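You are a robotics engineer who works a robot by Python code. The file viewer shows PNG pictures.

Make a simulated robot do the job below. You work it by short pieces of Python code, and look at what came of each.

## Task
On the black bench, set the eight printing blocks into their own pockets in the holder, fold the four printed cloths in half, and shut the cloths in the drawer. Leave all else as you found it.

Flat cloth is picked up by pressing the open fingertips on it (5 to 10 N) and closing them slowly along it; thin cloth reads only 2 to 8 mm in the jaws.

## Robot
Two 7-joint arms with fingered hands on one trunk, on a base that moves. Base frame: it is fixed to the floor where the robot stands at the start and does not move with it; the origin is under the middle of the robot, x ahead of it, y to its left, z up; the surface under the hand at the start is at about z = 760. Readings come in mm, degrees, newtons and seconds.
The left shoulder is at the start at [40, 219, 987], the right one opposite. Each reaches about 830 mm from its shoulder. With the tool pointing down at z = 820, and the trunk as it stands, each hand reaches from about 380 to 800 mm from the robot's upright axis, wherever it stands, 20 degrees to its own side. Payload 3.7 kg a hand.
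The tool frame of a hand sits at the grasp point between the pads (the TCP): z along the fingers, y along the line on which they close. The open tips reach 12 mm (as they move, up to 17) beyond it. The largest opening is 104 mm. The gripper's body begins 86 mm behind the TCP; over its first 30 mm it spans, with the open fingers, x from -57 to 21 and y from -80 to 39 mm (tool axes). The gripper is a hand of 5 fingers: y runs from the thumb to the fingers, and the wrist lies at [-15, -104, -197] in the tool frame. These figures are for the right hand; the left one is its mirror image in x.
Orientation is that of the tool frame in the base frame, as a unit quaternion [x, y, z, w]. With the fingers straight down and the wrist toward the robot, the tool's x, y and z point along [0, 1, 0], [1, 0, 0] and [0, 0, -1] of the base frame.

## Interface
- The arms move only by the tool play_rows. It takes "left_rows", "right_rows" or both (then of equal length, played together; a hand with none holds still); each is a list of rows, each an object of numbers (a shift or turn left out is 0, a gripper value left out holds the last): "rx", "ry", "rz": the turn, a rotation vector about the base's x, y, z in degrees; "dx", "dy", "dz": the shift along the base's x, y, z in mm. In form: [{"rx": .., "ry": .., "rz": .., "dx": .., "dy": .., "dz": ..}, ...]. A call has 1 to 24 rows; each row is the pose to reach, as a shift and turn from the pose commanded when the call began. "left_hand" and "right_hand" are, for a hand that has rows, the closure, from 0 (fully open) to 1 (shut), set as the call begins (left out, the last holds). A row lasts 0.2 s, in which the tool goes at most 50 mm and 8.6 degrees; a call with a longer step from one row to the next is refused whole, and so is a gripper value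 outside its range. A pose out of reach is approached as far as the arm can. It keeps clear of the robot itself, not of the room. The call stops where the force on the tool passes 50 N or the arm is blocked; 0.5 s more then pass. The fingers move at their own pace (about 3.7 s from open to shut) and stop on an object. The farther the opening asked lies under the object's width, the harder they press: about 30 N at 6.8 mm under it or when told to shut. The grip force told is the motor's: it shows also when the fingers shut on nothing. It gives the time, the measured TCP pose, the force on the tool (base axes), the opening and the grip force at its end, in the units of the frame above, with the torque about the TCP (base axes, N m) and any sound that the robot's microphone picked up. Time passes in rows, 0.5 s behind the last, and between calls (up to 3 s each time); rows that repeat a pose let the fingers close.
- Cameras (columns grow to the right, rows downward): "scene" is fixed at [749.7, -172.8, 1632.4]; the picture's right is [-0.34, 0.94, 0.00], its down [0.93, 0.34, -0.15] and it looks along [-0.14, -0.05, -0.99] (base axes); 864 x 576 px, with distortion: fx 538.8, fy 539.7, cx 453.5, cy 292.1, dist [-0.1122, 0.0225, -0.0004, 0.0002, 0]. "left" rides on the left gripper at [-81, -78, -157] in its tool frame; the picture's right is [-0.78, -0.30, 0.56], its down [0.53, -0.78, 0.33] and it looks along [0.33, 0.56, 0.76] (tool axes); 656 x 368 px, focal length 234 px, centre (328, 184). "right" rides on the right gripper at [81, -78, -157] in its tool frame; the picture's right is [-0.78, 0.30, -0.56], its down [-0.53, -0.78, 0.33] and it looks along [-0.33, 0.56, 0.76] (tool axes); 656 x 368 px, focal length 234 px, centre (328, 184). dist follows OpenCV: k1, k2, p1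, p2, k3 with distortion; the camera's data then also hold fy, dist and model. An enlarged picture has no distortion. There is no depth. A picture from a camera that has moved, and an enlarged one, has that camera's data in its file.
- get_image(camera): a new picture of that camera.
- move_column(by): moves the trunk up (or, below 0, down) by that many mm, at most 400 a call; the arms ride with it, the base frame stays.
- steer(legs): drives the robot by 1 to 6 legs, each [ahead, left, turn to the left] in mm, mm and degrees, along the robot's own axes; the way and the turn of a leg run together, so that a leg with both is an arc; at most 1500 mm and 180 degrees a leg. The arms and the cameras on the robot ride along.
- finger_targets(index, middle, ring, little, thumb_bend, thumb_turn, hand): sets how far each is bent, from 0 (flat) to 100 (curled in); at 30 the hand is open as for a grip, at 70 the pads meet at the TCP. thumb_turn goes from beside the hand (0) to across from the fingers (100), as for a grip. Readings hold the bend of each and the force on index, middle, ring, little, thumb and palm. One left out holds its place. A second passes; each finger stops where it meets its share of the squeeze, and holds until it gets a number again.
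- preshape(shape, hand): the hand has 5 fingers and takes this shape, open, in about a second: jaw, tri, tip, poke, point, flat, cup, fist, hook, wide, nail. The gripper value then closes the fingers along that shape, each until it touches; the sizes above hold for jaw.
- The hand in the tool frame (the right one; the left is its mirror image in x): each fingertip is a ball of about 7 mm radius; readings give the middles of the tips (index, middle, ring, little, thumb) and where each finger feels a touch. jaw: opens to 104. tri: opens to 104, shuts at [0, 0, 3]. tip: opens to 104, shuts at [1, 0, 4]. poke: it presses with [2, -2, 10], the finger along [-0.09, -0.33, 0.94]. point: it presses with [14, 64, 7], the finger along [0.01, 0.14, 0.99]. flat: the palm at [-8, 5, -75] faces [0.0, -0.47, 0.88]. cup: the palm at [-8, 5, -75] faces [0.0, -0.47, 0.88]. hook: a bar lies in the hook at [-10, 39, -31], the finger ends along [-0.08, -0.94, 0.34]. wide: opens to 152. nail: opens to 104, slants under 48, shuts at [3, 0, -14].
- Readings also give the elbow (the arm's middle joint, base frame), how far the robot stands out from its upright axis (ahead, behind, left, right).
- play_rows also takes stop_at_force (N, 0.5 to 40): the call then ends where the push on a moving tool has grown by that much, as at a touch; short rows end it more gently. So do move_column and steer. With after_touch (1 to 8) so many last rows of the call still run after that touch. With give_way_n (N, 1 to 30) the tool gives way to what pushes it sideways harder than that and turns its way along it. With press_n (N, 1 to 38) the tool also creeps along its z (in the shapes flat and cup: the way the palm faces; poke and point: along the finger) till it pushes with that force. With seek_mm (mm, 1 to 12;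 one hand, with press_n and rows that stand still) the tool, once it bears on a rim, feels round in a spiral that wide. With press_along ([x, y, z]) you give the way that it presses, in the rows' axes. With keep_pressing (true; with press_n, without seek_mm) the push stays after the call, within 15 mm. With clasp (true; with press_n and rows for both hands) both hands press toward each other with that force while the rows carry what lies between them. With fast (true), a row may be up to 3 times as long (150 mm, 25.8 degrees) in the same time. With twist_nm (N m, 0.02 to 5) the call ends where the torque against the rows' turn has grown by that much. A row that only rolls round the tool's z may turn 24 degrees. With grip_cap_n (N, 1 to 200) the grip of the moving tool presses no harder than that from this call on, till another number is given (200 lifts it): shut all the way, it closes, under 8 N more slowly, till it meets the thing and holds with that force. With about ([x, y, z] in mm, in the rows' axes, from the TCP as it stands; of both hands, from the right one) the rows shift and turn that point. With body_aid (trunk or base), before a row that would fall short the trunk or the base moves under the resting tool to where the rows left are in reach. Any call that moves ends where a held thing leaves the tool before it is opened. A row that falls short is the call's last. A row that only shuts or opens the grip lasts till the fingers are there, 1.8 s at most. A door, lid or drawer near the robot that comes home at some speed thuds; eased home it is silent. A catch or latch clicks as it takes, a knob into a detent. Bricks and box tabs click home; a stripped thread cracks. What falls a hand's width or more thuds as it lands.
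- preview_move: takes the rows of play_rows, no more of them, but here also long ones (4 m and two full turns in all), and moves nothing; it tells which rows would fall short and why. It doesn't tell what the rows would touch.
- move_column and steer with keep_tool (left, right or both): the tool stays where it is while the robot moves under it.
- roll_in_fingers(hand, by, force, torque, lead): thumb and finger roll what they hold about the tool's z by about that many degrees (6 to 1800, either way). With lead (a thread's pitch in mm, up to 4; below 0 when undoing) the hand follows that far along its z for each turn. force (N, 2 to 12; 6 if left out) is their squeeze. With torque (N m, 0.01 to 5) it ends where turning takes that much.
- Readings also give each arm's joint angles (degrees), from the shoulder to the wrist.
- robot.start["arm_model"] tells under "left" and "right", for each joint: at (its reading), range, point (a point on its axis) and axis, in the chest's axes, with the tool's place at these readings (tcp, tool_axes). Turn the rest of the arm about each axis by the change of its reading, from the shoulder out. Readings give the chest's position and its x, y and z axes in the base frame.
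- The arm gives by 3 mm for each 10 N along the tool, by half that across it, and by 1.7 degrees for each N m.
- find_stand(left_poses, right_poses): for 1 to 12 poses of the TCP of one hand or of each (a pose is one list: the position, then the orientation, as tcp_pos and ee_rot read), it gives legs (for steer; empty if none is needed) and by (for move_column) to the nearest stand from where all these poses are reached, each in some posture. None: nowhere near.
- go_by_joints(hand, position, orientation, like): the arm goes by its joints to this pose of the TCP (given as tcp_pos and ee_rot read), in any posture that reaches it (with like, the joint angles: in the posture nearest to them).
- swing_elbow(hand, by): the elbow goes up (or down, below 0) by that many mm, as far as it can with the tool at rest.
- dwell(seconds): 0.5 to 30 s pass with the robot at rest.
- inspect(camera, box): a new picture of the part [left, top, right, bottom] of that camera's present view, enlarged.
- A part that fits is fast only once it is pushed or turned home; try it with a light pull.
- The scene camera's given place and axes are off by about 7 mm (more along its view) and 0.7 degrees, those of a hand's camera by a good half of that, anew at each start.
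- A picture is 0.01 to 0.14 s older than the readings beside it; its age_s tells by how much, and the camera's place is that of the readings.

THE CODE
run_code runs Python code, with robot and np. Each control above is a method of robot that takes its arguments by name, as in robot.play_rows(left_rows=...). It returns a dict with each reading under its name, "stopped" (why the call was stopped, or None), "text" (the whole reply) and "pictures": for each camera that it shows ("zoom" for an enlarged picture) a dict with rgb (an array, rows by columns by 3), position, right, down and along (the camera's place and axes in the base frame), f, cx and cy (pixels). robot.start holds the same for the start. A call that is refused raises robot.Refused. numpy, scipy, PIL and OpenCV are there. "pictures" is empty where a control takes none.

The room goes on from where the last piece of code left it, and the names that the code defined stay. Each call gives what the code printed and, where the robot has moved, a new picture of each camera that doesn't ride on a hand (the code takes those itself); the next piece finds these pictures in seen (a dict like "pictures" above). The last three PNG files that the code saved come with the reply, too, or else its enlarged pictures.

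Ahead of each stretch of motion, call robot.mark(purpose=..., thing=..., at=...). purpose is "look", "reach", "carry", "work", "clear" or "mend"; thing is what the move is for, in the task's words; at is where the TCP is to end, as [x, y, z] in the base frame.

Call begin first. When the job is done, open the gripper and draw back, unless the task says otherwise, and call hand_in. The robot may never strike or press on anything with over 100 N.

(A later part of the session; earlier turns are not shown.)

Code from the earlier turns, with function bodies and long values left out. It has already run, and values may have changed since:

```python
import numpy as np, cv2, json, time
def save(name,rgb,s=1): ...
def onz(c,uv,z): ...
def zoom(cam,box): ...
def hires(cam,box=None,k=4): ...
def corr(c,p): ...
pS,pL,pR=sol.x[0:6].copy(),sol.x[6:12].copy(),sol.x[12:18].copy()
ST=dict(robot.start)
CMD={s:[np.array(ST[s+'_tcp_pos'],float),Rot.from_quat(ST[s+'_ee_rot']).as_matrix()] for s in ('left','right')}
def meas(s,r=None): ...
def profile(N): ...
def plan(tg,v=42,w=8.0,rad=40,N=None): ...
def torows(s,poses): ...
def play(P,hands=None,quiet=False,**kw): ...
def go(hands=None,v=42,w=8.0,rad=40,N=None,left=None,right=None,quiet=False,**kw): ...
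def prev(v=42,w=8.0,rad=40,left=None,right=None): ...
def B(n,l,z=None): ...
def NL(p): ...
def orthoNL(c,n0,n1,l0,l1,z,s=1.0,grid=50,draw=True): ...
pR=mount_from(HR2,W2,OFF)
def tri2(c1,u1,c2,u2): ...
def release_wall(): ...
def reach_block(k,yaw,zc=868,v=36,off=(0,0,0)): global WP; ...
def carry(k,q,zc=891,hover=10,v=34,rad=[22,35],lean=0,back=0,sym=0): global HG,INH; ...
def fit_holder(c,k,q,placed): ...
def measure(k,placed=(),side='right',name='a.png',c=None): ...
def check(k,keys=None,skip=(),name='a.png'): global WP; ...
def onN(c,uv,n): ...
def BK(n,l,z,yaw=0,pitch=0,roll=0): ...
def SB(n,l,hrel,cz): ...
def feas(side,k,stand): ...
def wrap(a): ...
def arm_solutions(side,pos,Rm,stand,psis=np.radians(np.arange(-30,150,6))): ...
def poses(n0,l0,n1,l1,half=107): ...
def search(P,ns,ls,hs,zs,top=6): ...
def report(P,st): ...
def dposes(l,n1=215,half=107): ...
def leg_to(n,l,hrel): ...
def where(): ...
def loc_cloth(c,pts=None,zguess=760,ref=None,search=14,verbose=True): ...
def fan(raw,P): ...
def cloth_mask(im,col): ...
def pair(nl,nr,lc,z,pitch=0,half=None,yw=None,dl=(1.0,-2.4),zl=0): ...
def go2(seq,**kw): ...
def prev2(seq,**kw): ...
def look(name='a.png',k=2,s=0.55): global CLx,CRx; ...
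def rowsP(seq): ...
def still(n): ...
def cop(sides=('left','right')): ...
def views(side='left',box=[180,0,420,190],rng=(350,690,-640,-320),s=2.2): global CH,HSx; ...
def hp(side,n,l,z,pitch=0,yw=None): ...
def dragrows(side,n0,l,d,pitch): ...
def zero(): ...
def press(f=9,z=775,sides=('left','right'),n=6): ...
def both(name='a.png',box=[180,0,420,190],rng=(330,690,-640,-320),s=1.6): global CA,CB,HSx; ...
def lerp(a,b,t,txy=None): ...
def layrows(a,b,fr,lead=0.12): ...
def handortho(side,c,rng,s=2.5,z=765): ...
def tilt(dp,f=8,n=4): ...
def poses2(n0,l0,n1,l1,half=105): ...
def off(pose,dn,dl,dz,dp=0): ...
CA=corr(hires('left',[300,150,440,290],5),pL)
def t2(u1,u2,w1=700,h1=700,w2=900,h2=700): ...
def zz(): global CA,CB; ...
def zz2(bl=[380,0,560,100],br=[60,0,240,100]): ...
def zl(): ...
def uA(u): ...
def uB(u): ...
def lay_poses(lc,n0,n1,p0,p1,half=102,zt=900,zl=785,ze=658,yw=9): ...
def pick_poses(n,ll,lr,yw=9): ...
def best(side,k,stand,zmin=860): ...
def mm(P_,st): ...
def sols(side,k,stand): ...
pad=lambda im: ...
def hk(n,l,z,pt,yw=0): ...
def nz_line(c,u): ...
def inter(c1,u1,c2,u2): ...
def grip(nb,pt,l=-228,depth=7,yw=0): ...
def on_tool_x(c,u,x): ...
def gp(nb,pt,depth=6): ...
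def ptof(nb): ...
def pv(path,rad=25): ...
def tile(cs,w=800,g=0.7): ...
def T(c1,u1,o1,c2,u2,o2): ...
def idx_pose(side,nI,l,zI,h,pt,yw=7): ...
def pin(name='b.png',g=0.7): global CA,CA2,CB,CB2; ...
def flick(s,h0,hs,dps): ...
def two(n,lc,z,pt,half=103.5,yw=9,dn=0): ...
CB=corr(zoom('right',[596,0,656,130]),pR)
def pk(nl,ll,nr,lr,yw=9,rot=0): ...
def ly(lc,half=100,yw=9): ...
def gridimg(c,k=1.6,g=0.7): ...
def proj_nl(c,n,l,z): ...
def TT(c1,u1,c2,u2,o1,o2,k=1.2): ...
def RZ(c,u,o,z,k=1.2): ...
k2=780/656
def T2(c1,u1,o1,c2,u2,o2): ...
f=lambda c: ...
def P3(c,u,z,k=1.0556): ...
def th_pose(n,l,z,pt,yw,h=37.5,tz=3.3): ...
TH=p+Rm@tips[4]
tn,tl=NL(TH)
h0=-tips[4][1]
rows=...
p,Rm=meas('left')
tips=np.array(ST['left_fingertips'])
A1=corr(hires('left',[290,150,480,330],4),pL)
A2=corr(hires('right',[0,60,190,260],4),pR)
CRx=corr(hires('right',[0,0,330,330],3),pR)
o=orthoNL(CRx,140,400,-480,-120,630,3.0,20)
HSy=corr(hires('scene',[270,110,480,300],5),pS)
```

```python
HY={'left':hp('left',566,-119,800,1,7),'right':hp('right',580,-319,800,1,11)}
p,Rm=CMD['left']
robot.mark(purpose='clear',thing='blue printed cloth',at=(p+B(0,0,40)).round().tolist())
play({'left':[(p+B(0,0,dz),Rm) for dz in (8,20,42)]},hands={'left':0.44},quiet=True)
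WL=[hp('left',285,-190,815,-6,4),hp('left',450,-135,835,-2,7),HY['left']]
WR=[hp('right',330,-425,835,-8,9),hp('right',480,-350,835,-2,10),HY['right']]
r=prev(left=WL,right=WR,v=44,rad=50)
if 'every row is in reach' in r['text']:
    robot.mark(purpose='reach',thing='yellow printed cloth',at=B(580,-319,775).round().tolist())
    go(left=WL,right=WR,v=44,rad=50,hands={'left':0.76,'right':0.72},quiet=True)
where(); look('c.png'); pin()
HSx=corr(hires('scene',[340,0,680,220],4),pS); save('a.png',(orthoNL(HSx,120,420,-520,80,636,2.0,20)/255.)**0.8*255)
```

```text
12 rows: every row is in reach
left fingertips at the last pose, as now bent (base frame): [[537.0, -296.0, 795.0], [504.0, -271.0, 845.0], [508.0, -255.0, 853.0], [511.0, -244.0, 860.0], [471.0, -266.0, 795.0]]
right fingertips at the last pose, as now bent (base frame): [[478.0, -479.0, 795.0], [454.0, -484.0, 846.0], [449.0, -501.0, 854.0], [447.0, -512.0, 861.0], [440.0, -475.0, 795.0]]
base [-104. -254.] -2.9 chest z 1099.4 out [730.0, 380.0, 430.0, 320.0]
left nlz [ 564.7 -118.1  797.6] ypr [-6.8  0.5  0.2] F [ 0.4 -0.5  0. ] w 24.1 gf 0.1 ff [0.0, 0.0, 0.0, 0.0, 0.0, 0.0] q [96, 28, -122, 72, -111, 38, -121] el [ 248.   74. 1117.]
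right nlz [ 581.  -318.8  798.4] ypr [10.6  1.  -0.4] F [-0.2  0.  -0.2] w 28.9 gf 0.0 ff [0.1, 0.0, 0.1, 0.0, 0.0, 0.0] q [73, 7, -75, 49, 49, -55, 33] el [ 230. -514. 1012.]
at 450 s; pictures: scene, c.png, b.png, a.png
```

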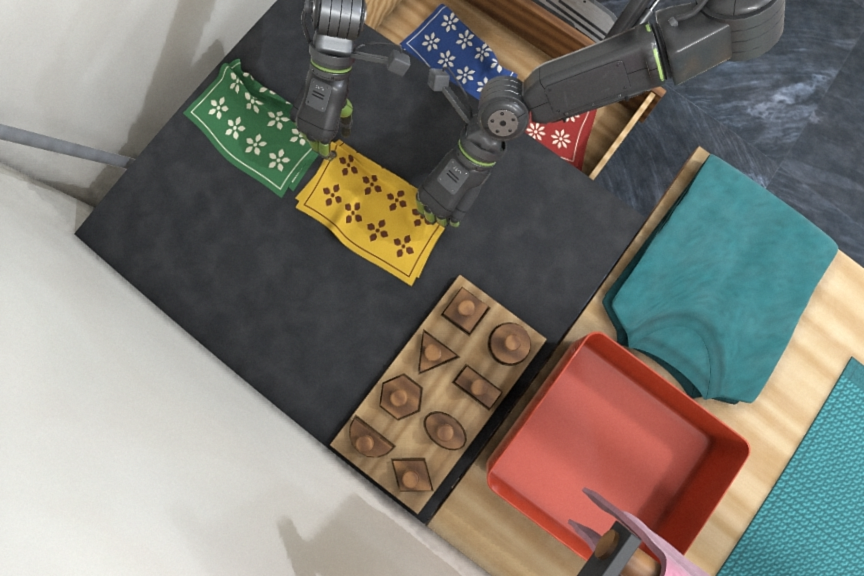

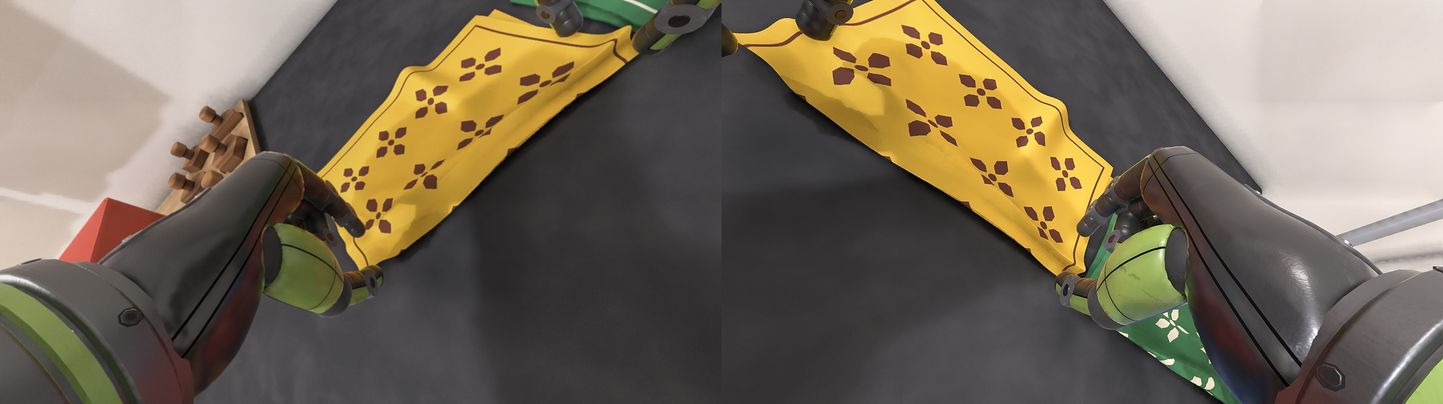

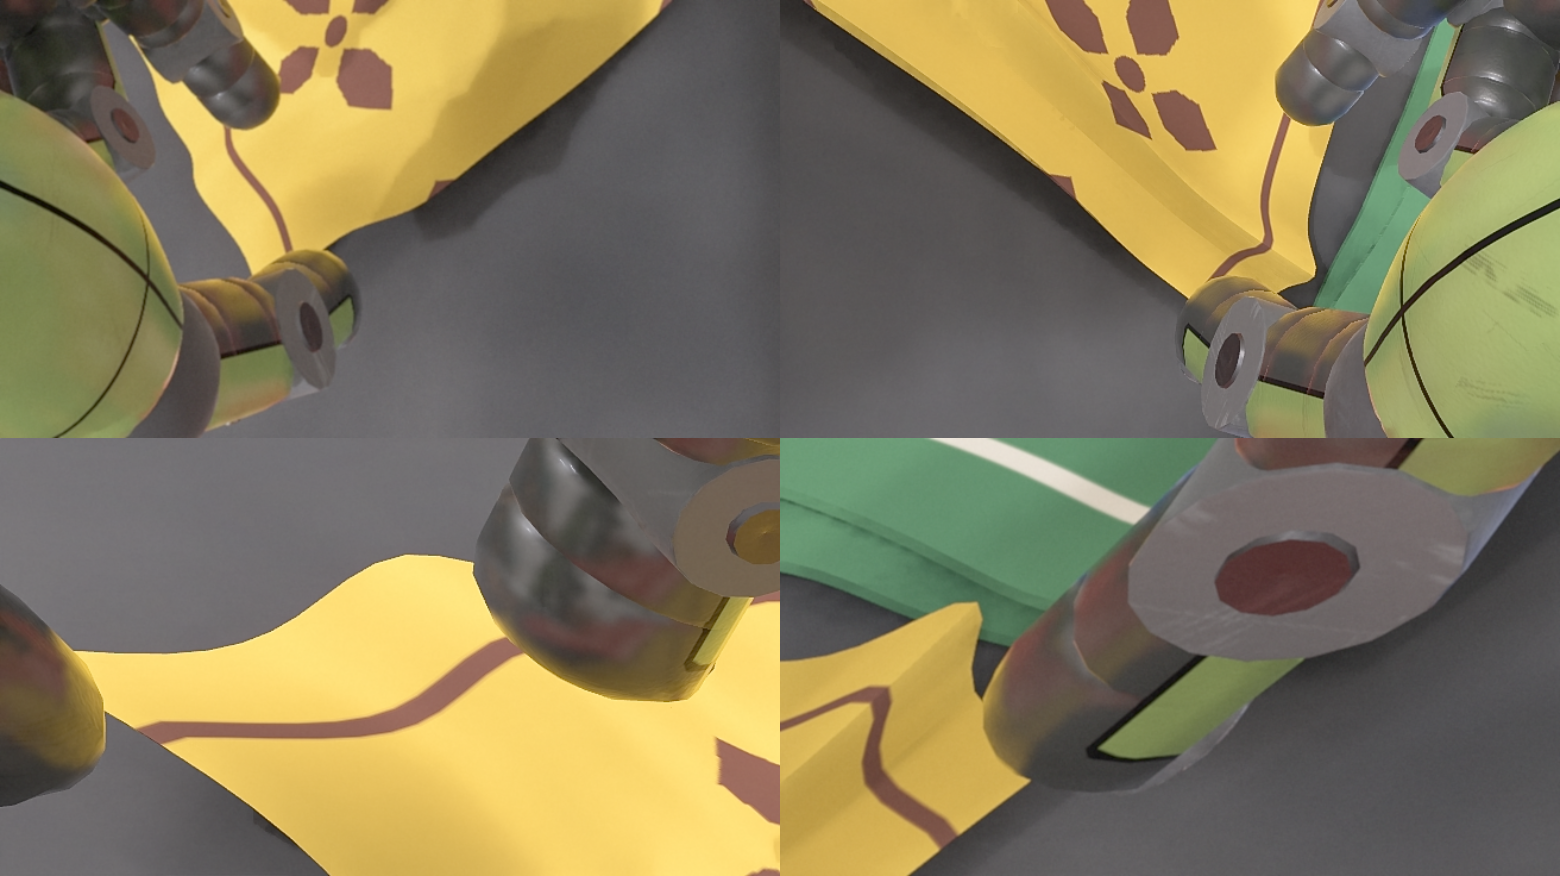

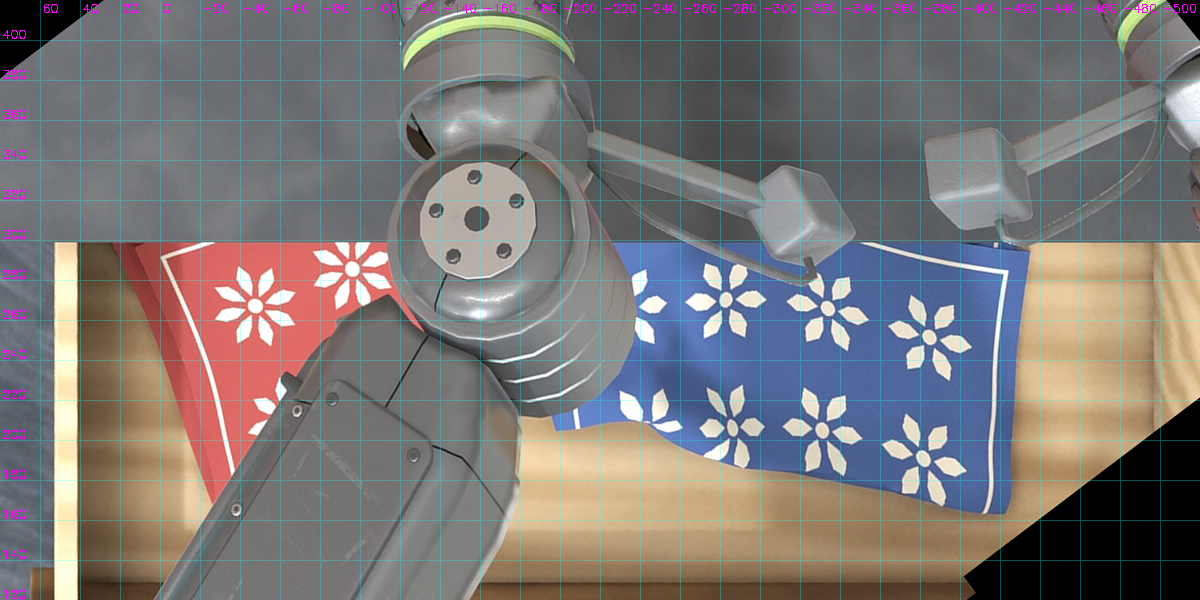

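```python
def Q(c,u,o,z): X=onz(c,[(np.array(u,float)-o)/k2],z)[0]; return np.r_[NL(X),z].round(1)
oA,oB,oA2,oB2=np.array([0,0]),np.array([780,0]),np.array([0,438]),np.array([780,438])
def T3(c1,u1,o1,c2,u2,o2):
    X,e=tri2(c1,(np.array(u1,float)-o1)/k2,c2,(np.array(u2,float)-o2)/k2); return np.r_[NL(X),X[2]].round(1),round(e,1)
print('L line at crease',T3(CA,(290,256),oA,CA2,(150,738),oA2))
print('L edge bump',T3(CA,(193,170),oA,CA2,(410,555),oA2))
print('R ridge line',T3(CB,(1268,245),oB,CB2,(882,693),oB2),'R ridge corner',T3(CB,(1316,270),oB,CB2,(976,603),oB2))
for z in (760,765,770): print('L',Q(CA,(332,248),oA,z),Q(CA,(420,207),oA,z),Q(CA,(335,32),oA,z),'R',Q(CB,(1185,298),oB,z),Q(CB,(1120,245),oB,z),Q(CB,(1268,245),oB,z+8))
A1=corr(zoom('left',[300,180,420,280]),pL); A2=corr(zoom('right',[0,0,180,130]),pR)
B1=corr(zoom('left',[476,0,656,130]),pL); B2=corr(zoom('right',[246,185,366,285]),pR)
ims=[gridimg(c,1.2,1.5) for c in (A1,A2,B1,B2)]
save('e.png',np.vstack([np.hstack(ims[:2]),np.hstack(ims[2:])]))
```

```text
L line at crease (array([ 558.9, -105.7,  772.4]), np.float64(3.5))
L edge bump (array([587.3, -93.9, 771. ]), np.float64(3.0))
R ridge line (array([ 587.1, -333.3,  765.8]), np.float64(1.3)) R ridge corner (array([ 589. , -344.2,  765.9]), np.float64(2.2))
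L [ 562.7 -107.9  760. ] [ 558.7 -127.3  760. ] [ 600.3 -130.1  760. ] R [ 572.2 -326.5  760. ] [ 572.3 -311.   760. ] [ 586.6 -332.3  768. ]
L [ 560.4 -110.   765. ] [ 556.6 -128.8  765. ] [ 597.1 -131.6  765. ] R [ 570.2 -324.6  765. ] [ 570.2 -309.5  765. ] [ 584.1 -330.2  773. ]
L [ 558.1 -112.   770. ] [ 554.4 -130.4  770. ] [ 593.8 -133.1  770. ] R [ 568.1 -322.7  770. ] [ 568.1 -308.1  770. ] [ 581.5 -328.   778. ]
at 450 s; pictures: e.png
```

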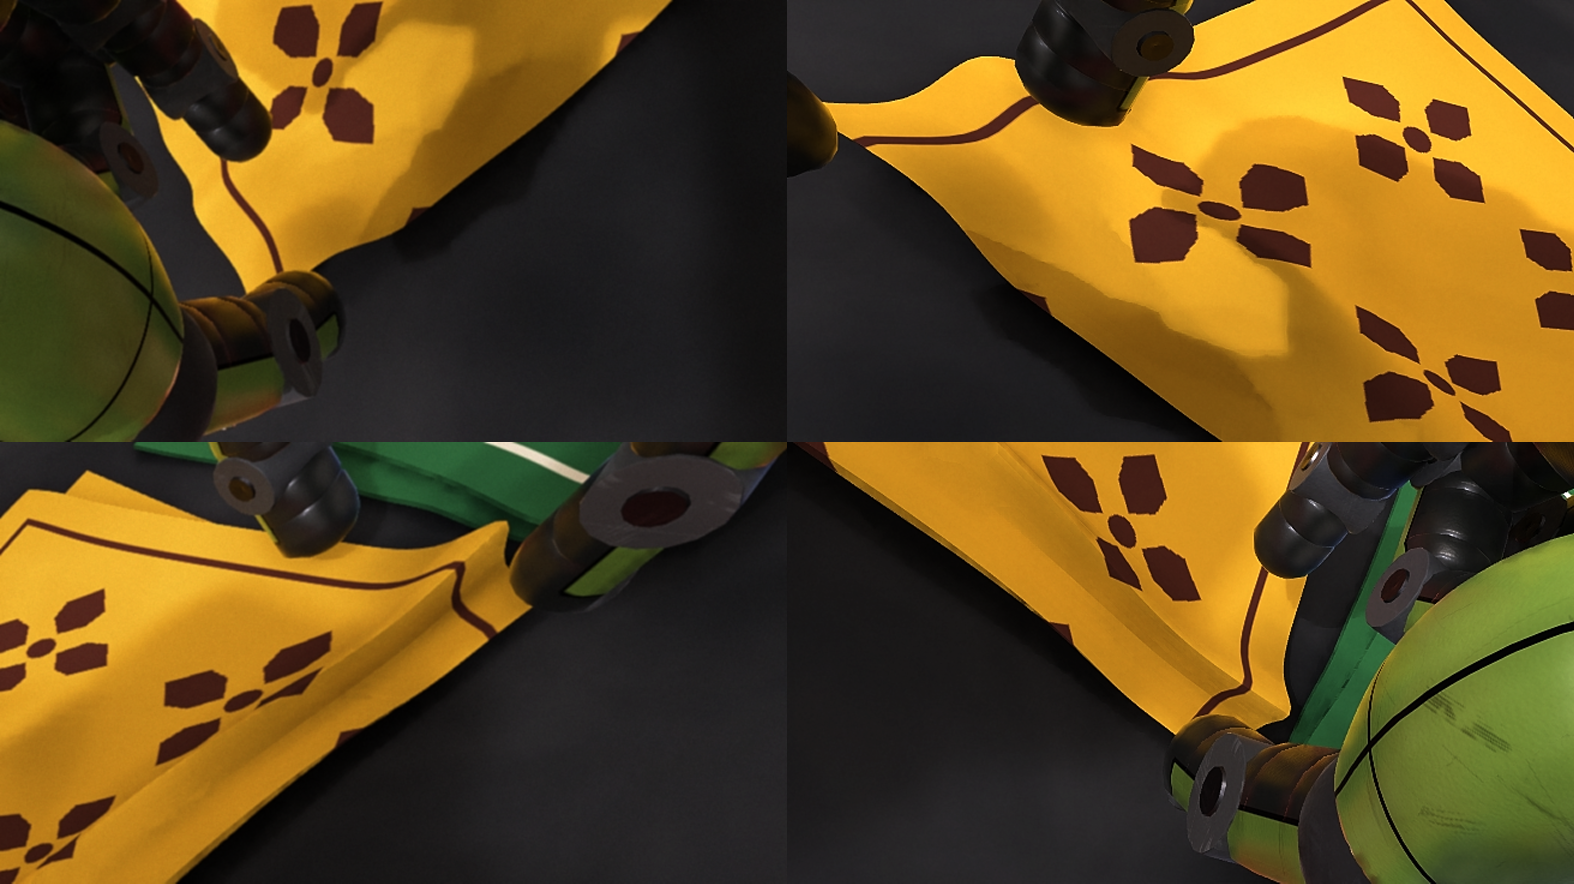

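```python
zero()
G={'left':hp('left',566.5,-120,775.5,2.5,7),'right':hp('right',582,-319,775.5,2.5,11)}
go(left=[G['left']],right=[G['right']],v=14,hands={'left':0.76,'right':0.72},quiet=True); where(); cop()
pin('a.png',1.2)
```

```text
base [-104. -254.] -2.9 chest z 1099.3 out [730.0, 380.0, 430.0, 310.0]
left nlz [ 565.1 -119.8  775.7] ypr [-6.8  2.1  0.1] F [ 0.2 -0.3  3.7] w 24.1 gf 0.0 ff [0.0, 0.1, 0.0, 0.1, 2.2, 0.1] q [93, 27, -122, 71, -116, 36, -116] el [ 249.   71. 1103.]
right nlz [ 582.7 -318.7  776.9] ypr [10.6  2.6 -0.5] F [-0.6  0.   4.2] w 29.3 gf 0.0 ff [0.1, 0.0, 0.0, 0.1, 4.6, 0.0] q [72, 7, -78, 48, 48, -51, 35] el [ 227. -513. 1003.]
left F [-0.1  0.3  3.7] T [0.05 0.02 0.02] centre of pressure n,l [-9. 10.]
right F [-0.4  0.1  4.4] T [-0.01  0.11  0.  ] centre of pressure n,l [-22. -10.]
at 451 s; pictures: scene, a.png
```

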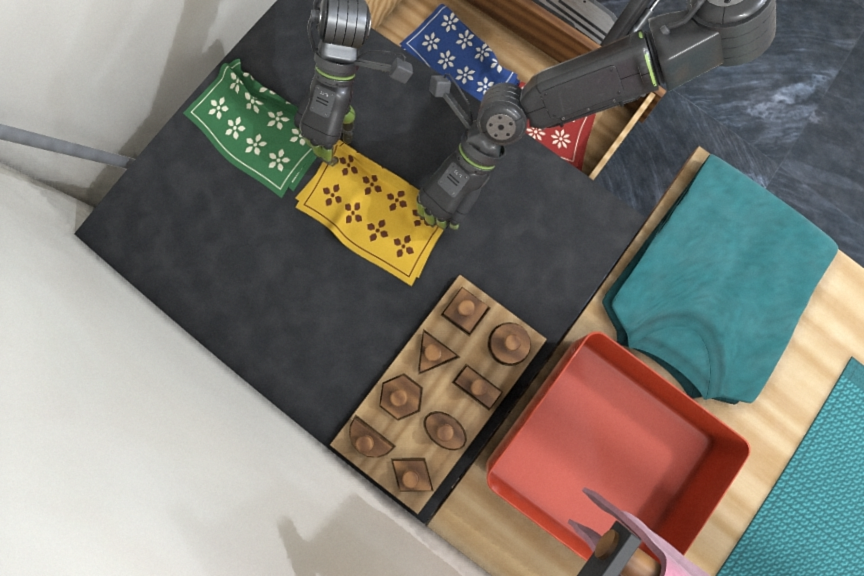

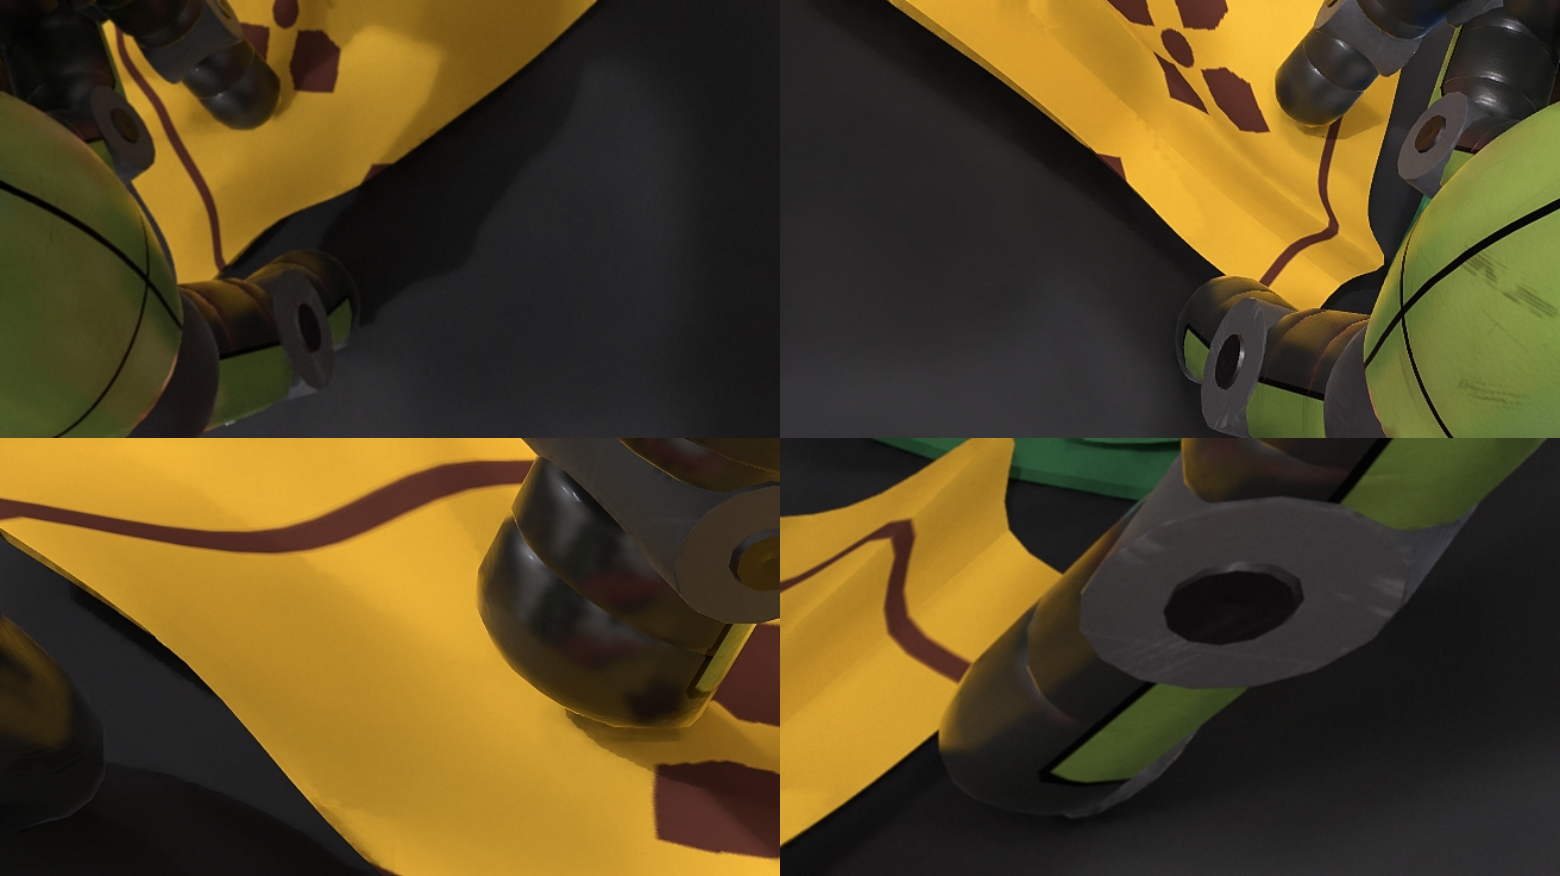

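```python
G={'left':hp('left',567,-120,776.0,1.2,7),'right':hp('right',582,-319,776.4,0.6,11)}
r=play({s:[G[s]]*8 for s in G},hands={'left':1.0,'right':1.0},grip_cap_n=11,quiet=True); where(); cop()
pin('a.png',1.2); look('c.png')
```

```text
base [-104. -254.] -2.9 chest z 1099.2 out [730.0, 380.0, 420.0, 300.0]
left nlz [ 567.1 -119.6  775.7] ypr [-7.   1.1 -0. ] F [ 1.5 -0.7  3.6] w 0.0 gf 11.2 ff [0.0, 0.0, 0.1, 0.0, 2.3, 0.0] q [93, 26, -122, 69, -113, 36, -120] el [ 250.   69. 1103.]
right nlz [ 583.9 -318.2  776.9] ypr [10.6  1.  -0.3] F [0.3 0.8 4.2] w 0.8 gf 11.0 ff [0.0, 0.0, 0.1, 0.0, 0.0, 0.0] q [72, 5, -77, 45, 50, -51, 32] el [ 229. -505. 1006.]
left F [ 1.  -0.5  3.6] T [ 0.01 -0.01  0.01] centre of pressure n,l [2. 2.]
right F [0.7 0.6 4.4] T [0.   0.04 0.01] centre of pressure n,l [-9. -2.]
at 453 s; pictures: scene, a.png, c.png
```

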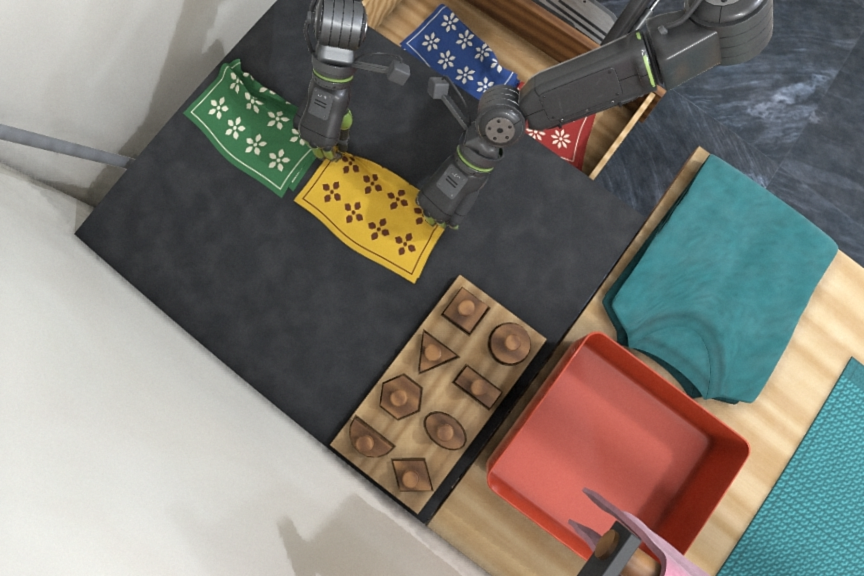

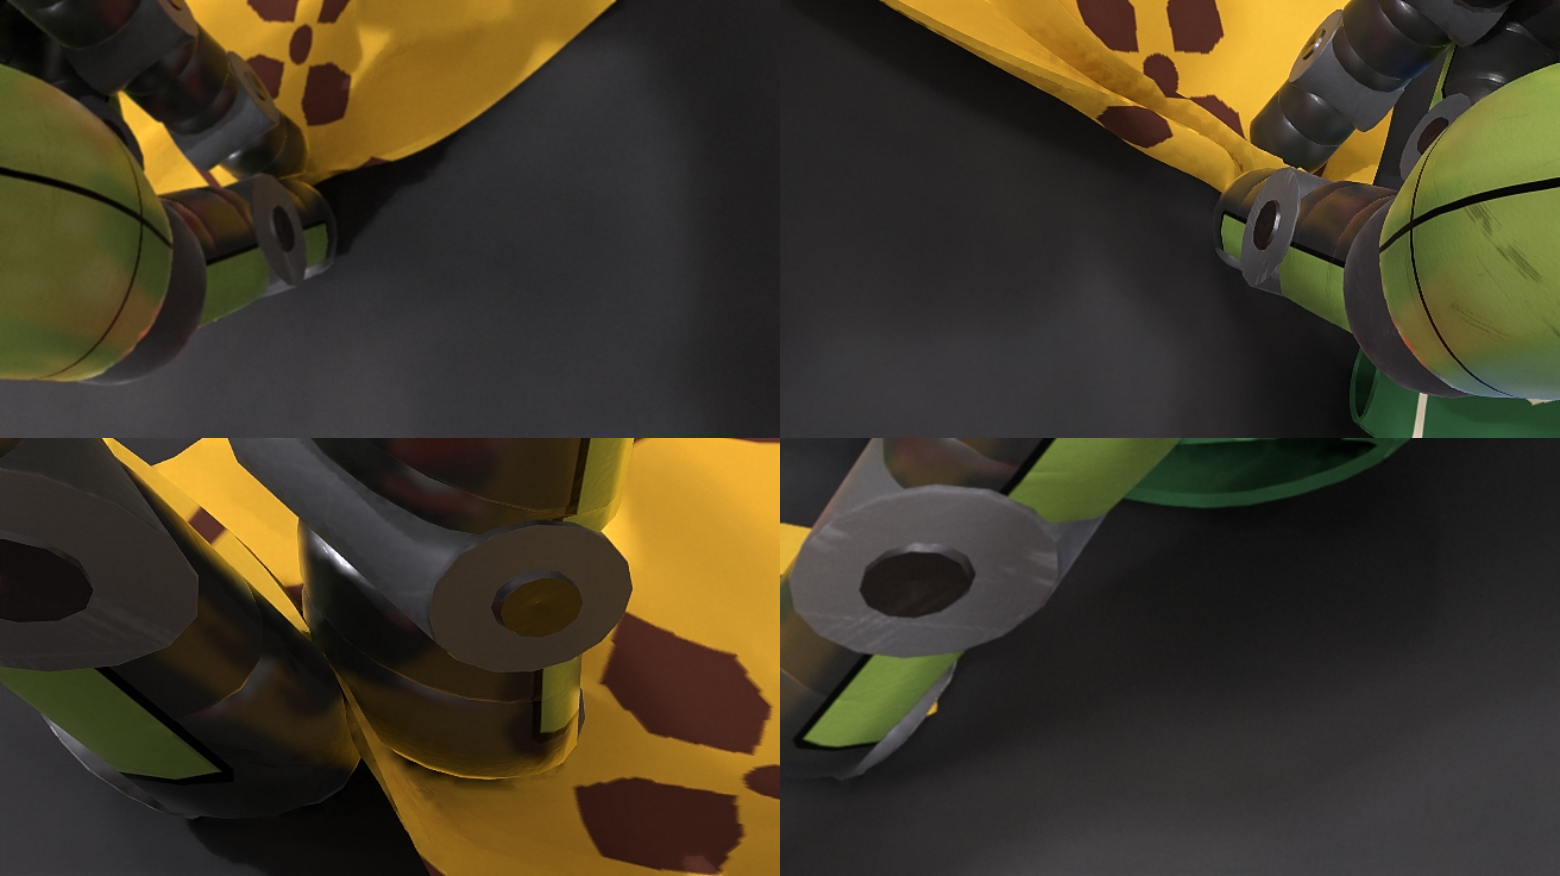

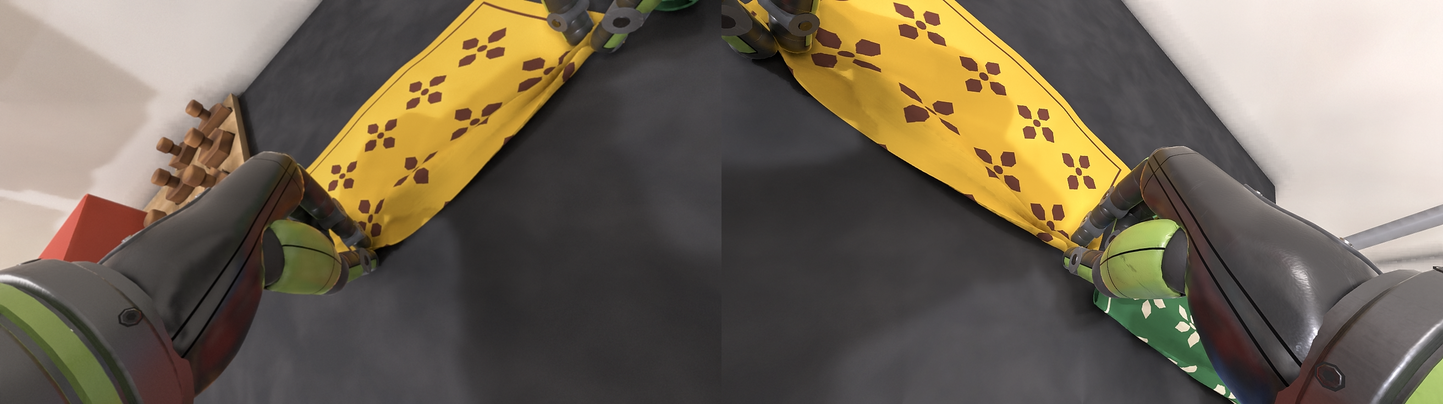

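```python
LC=-135
robot.mark(purpose='carry',thing='yellow printed cloth',at=B(192,LC-100,655).round().tolist())
P={s:[off(tuple(CMD[s]),dn,0,dz,dp) for dn,dz,dp in ((0,3,0),(0,8,-0.5),(0,16,-1.5),(0,26,-2.5),(0,34,-3))] for s in ('left','right')}
r=play(P,hands={'left':1.0,'right':1.0},grip_cap_n=12,quiet=True); where()
pin('a.png',1.2); look('c.png')
```

```text
base [-104. -254.] -2.9 chest z 1099.2 out [740.0, 380.0, 420.0, 300.0]
left nlz [ 566.3 -119.5  807.9] ypr [-6.8 -2.1 -0.1] F [ 0.3 -0.3  0.1] w 0.0 gf 11.4 ff [0.1, 0.0, 0.0, 0.1, 0.0, 0.1] q [96, 27, -120, 69, -103, 41, -128] el [ 250.   69. 1120.]
right nlz [ 582.7 -318.3  808.6] ypr [11.  -2.1  0.2] F [-0.   0.4 -0.4] w 0.0 gf 12.3 ff [0.0, 0.0, 0.1, 0.0, 0.0, 0.0] q [75, 4, -74, 44, 54, -57, 28] el [ 235. -501. 1024.]
at 454 s; pictures: scene, a.png, c.png
```

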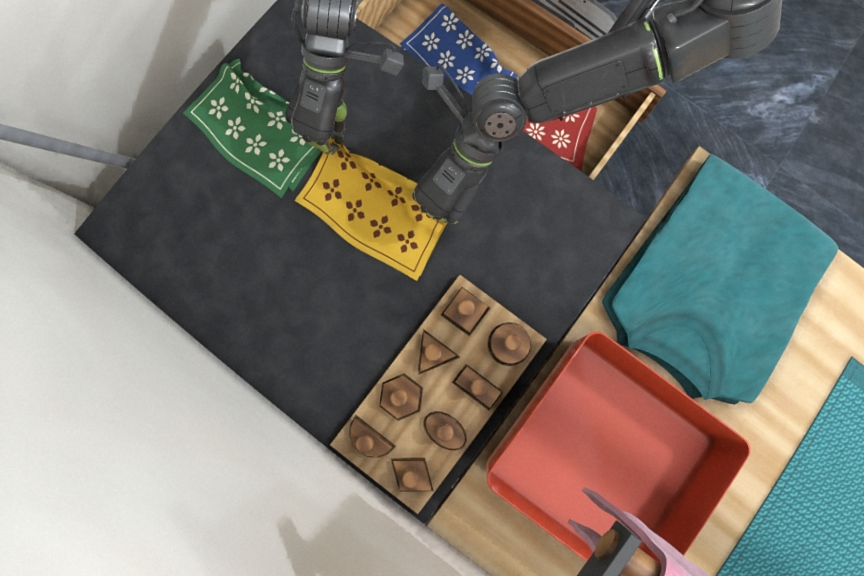

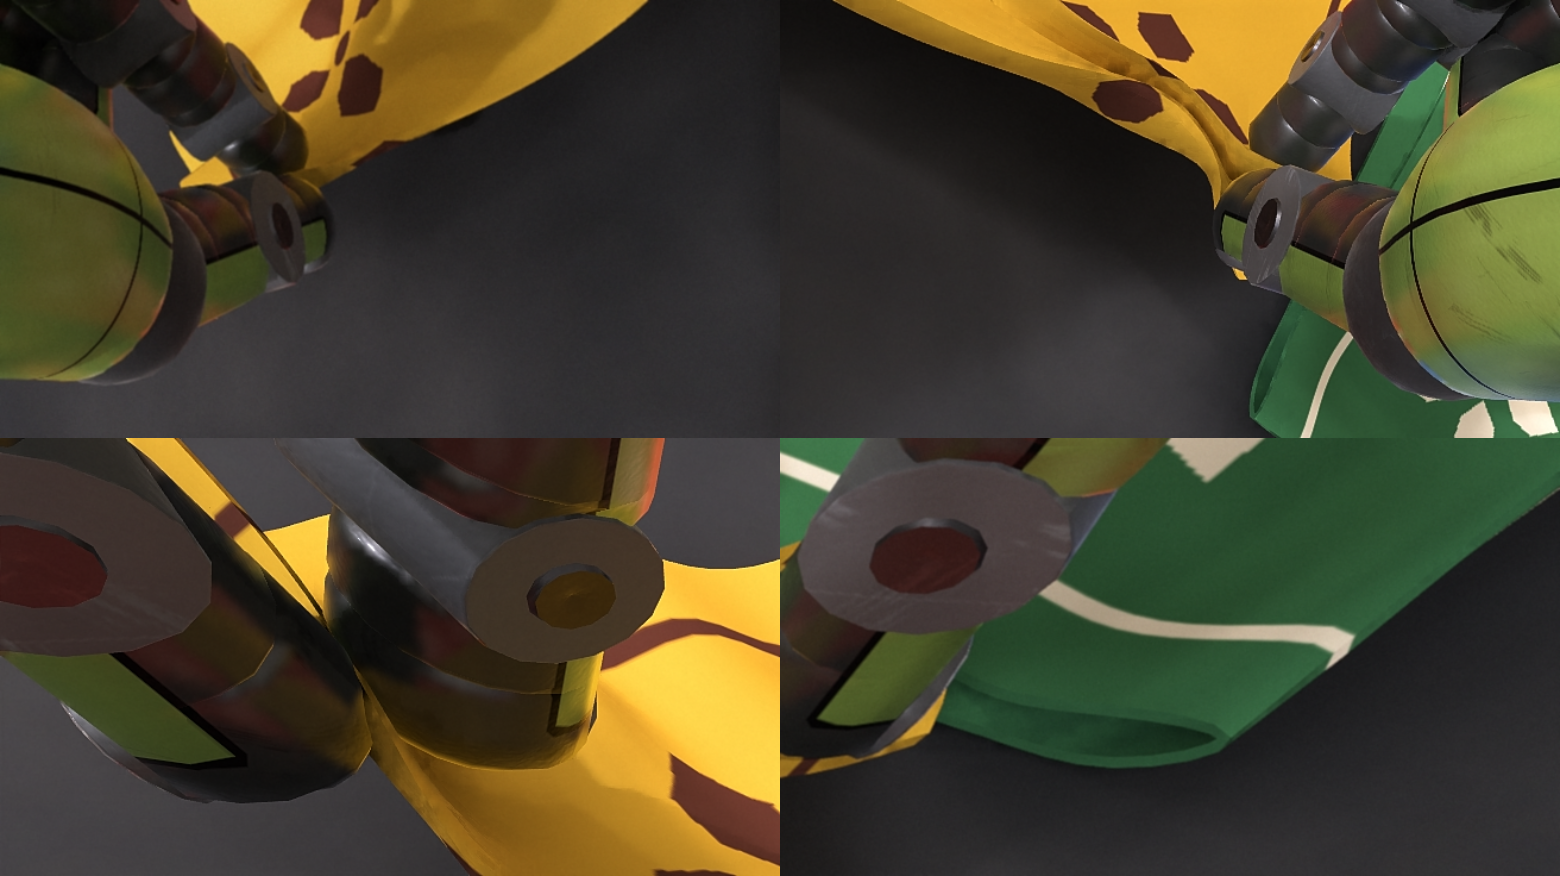

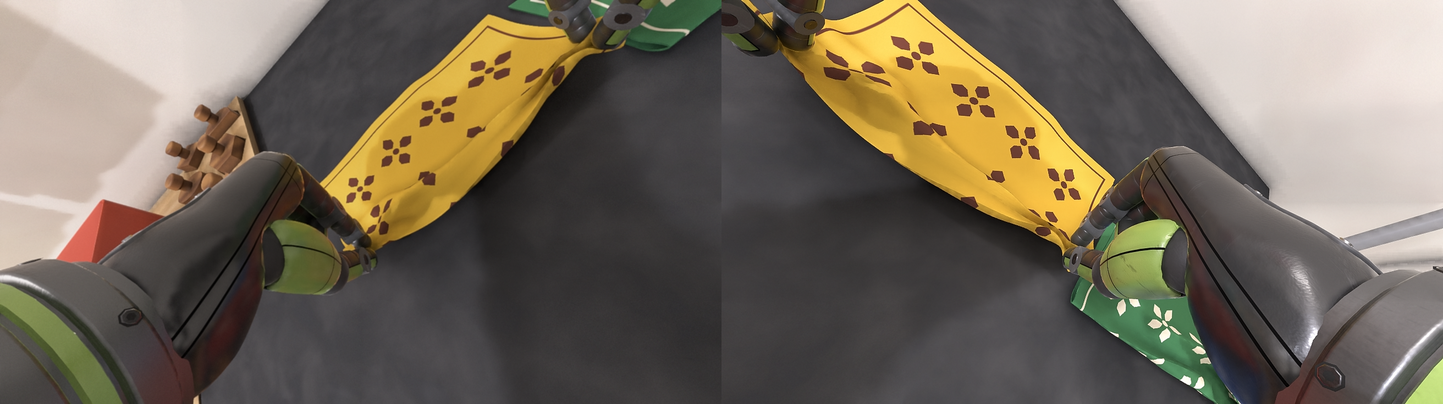

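```python
W0=two(550,-205,880,-6,99.4,9.5,dn=7); W0={'left':hp('left',545,-110,880,-6,7.5),'right':hp('right',559,-309,880,-6,10.5)}
W1=two(470,-175,928,-11,99.6,9.3,dn=3); W2=two(338,LC,920,-15,99.6,9.3)
WL=[w['left'] for w in (W0,W1,W2)]; WR=[w['right'] for w in (W0,W1,W2)]
r=prev(left=WL,right=WR,v=28,rad=40)
if 'every row is in reach' in r['text']:
    go(left=WL,right=WR,v=28,rad=40,hands={'left':1.0,'right':1.0},quiet=True); where(); look('c.png')
    HSx=corr(hires('scene',[400,0,660,180],4),pS); save('a.png',(HSx['rgb']/255.)**0.9*255)
```

```text
13 rows: every row is in reach
left fingertips at the last pose, as now bent (base frame): [[316.0, -137.0, 912.0], [329.0, -129.0, 975.0], [335.0, -114.0, 981.0], [341.0, -104.0, 987.0], [305.0, -130.0, 916.0]]
right fingertips at the last pose, as now bent (base frame): [[263.0, -325.0, 912.0], [265.0, -337.0, 976.0], [263.0, -354.0, 982.0], [261.0, -366.0, 986.0], [249.0, -323.0, 917.0]]
base [-104. -254.] -2.9 chest z 1099.2 out [500.0, 380.0, 570.0, 330.0]
left nlz [336.8 -34.5 918.5] ypr [ -9.2 -14.8  -2.6] F [ 0.4 -0.8  0.1] w 0.0 gf 11.4 ff [0.0, 0.0, 0.0, 0.0, 0.0, 0.0] q [123, 62, -122, 120, -94, 65, -128] el [ 109.  224. 1179.]
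right nlz [ 339.  -234.4  918.4] ypr [  9.4 -14.9   2.3] F [0.  0.6 0.5] w 0.0 gf 11.9 ff [0.0, 0.0, 0.0, 0.0, 0.0, 0.0] q [80, 12, -72, 100, 62, -98, 69] el [ 234. -542. 1052.]
at 458 s; pictures: scene, c.png, a.png
```

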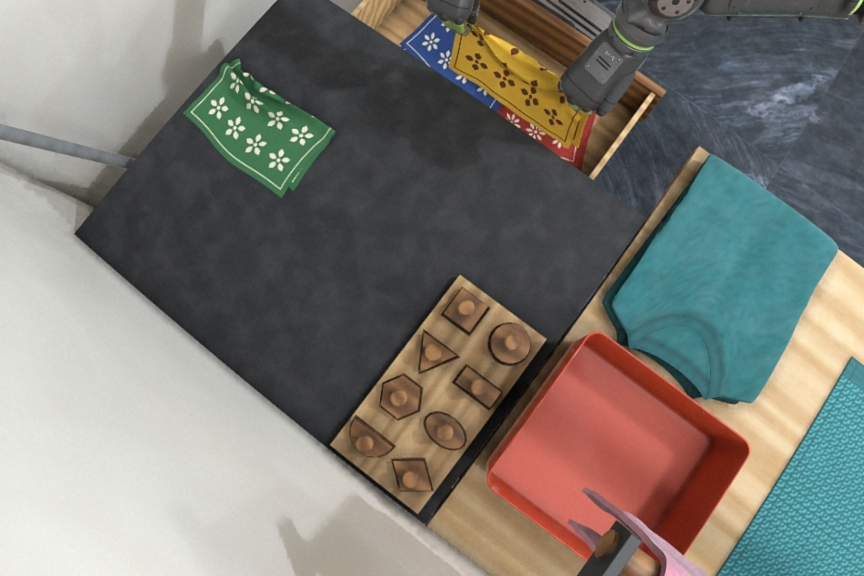

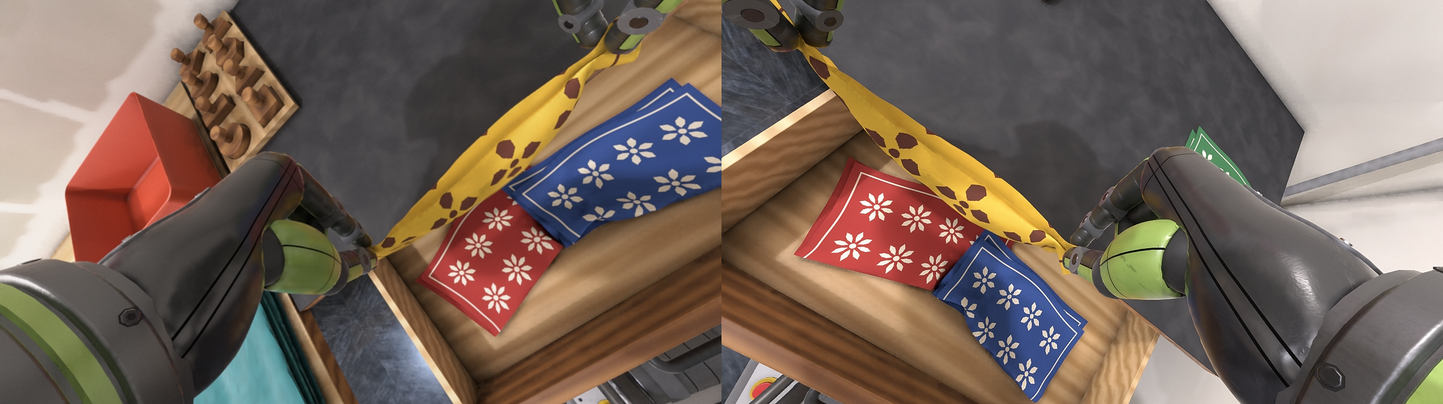

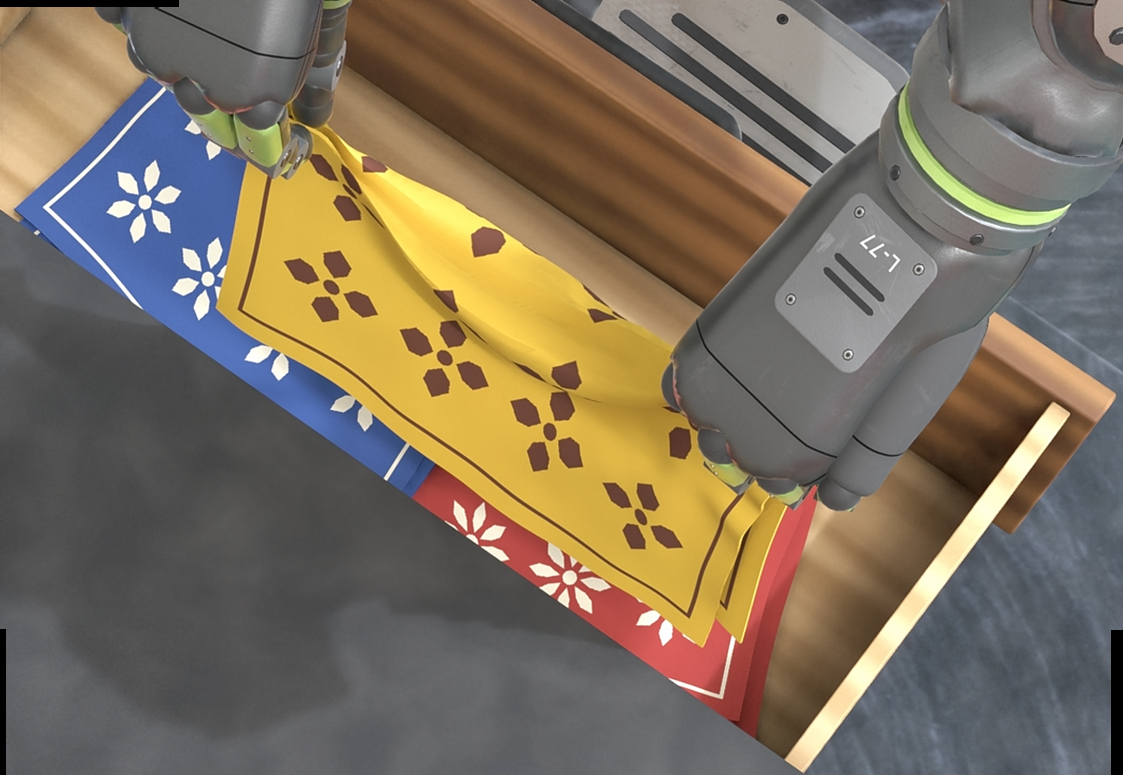

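```python
print(HSx['rgb'].shape, onN(HSx,[(703,646),(742,643),(450,470),(217,312)],333).round())
S=two(338,LC,790,-15,99.6,9.3); E=two(192,LC,655,-15,99.6,9.3)
P=plan({s:[S[s]] for s in S},30,8,30)
fr=profile(12)
for s in P: P[s]=list(P[s])+layrows(S[s],E[s],fr,0.05)
t=robot.preview_move(**{s+'_rows':torows(s,P[s]) for s in P})['text']; print(len(P['left']),t[:100])
if 'every row is in reach' in t:
    play(P,hands={'left':1.0,'right':1.0},quiet=True); where(); look('c.png')
    HSx=corr(hires('scene',[340,0,680,220],4),pS); save('a.png',(orthoNL(HSx,120,420,-520,80,636,2.0,20)/255.)**0.9*255)
```

```text
(775, 1123, 3) [[ 333.  -13.  753.]
 [ 333.    1.  775.]
 [ 333. -148.  753.]
 [ 333. -276.  749.]]
18 every row is in reach
left fingertips at the last pose, as now bent (base frame): [[177.0, -93.0, 64
base [-104. -254.] -2.9 chest z 1100.6 out [360.0, 380.0, 580.0, 340.0]
left nlz [190.4 -34.6 653.6] ypr [ -9.3 -15.1  -2.3] F [ 0.3 -0.5  0.3] w 0.0 gf 11.6 ff [0.0, 0.0, 0.1, 0.0, 0.1, 0.0] q [66, 66, -120, 128, -161, 53, -92] el [  96.  235. 1034.]
right nlz [ 193.6 -234.1  653.7] ypr [  9.5 -14.6   2.4] F [0.1 1.  0.5] w 0.0 gf 12.1 ff [0.0, 0.0, 0.1, 0.0, 0.1, 0.0] q [50, 16, -98, 110, 25, -84, 89] el [ 158. -558.  899.]
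at 463 s; pictures: scene, c.png, a.png
```

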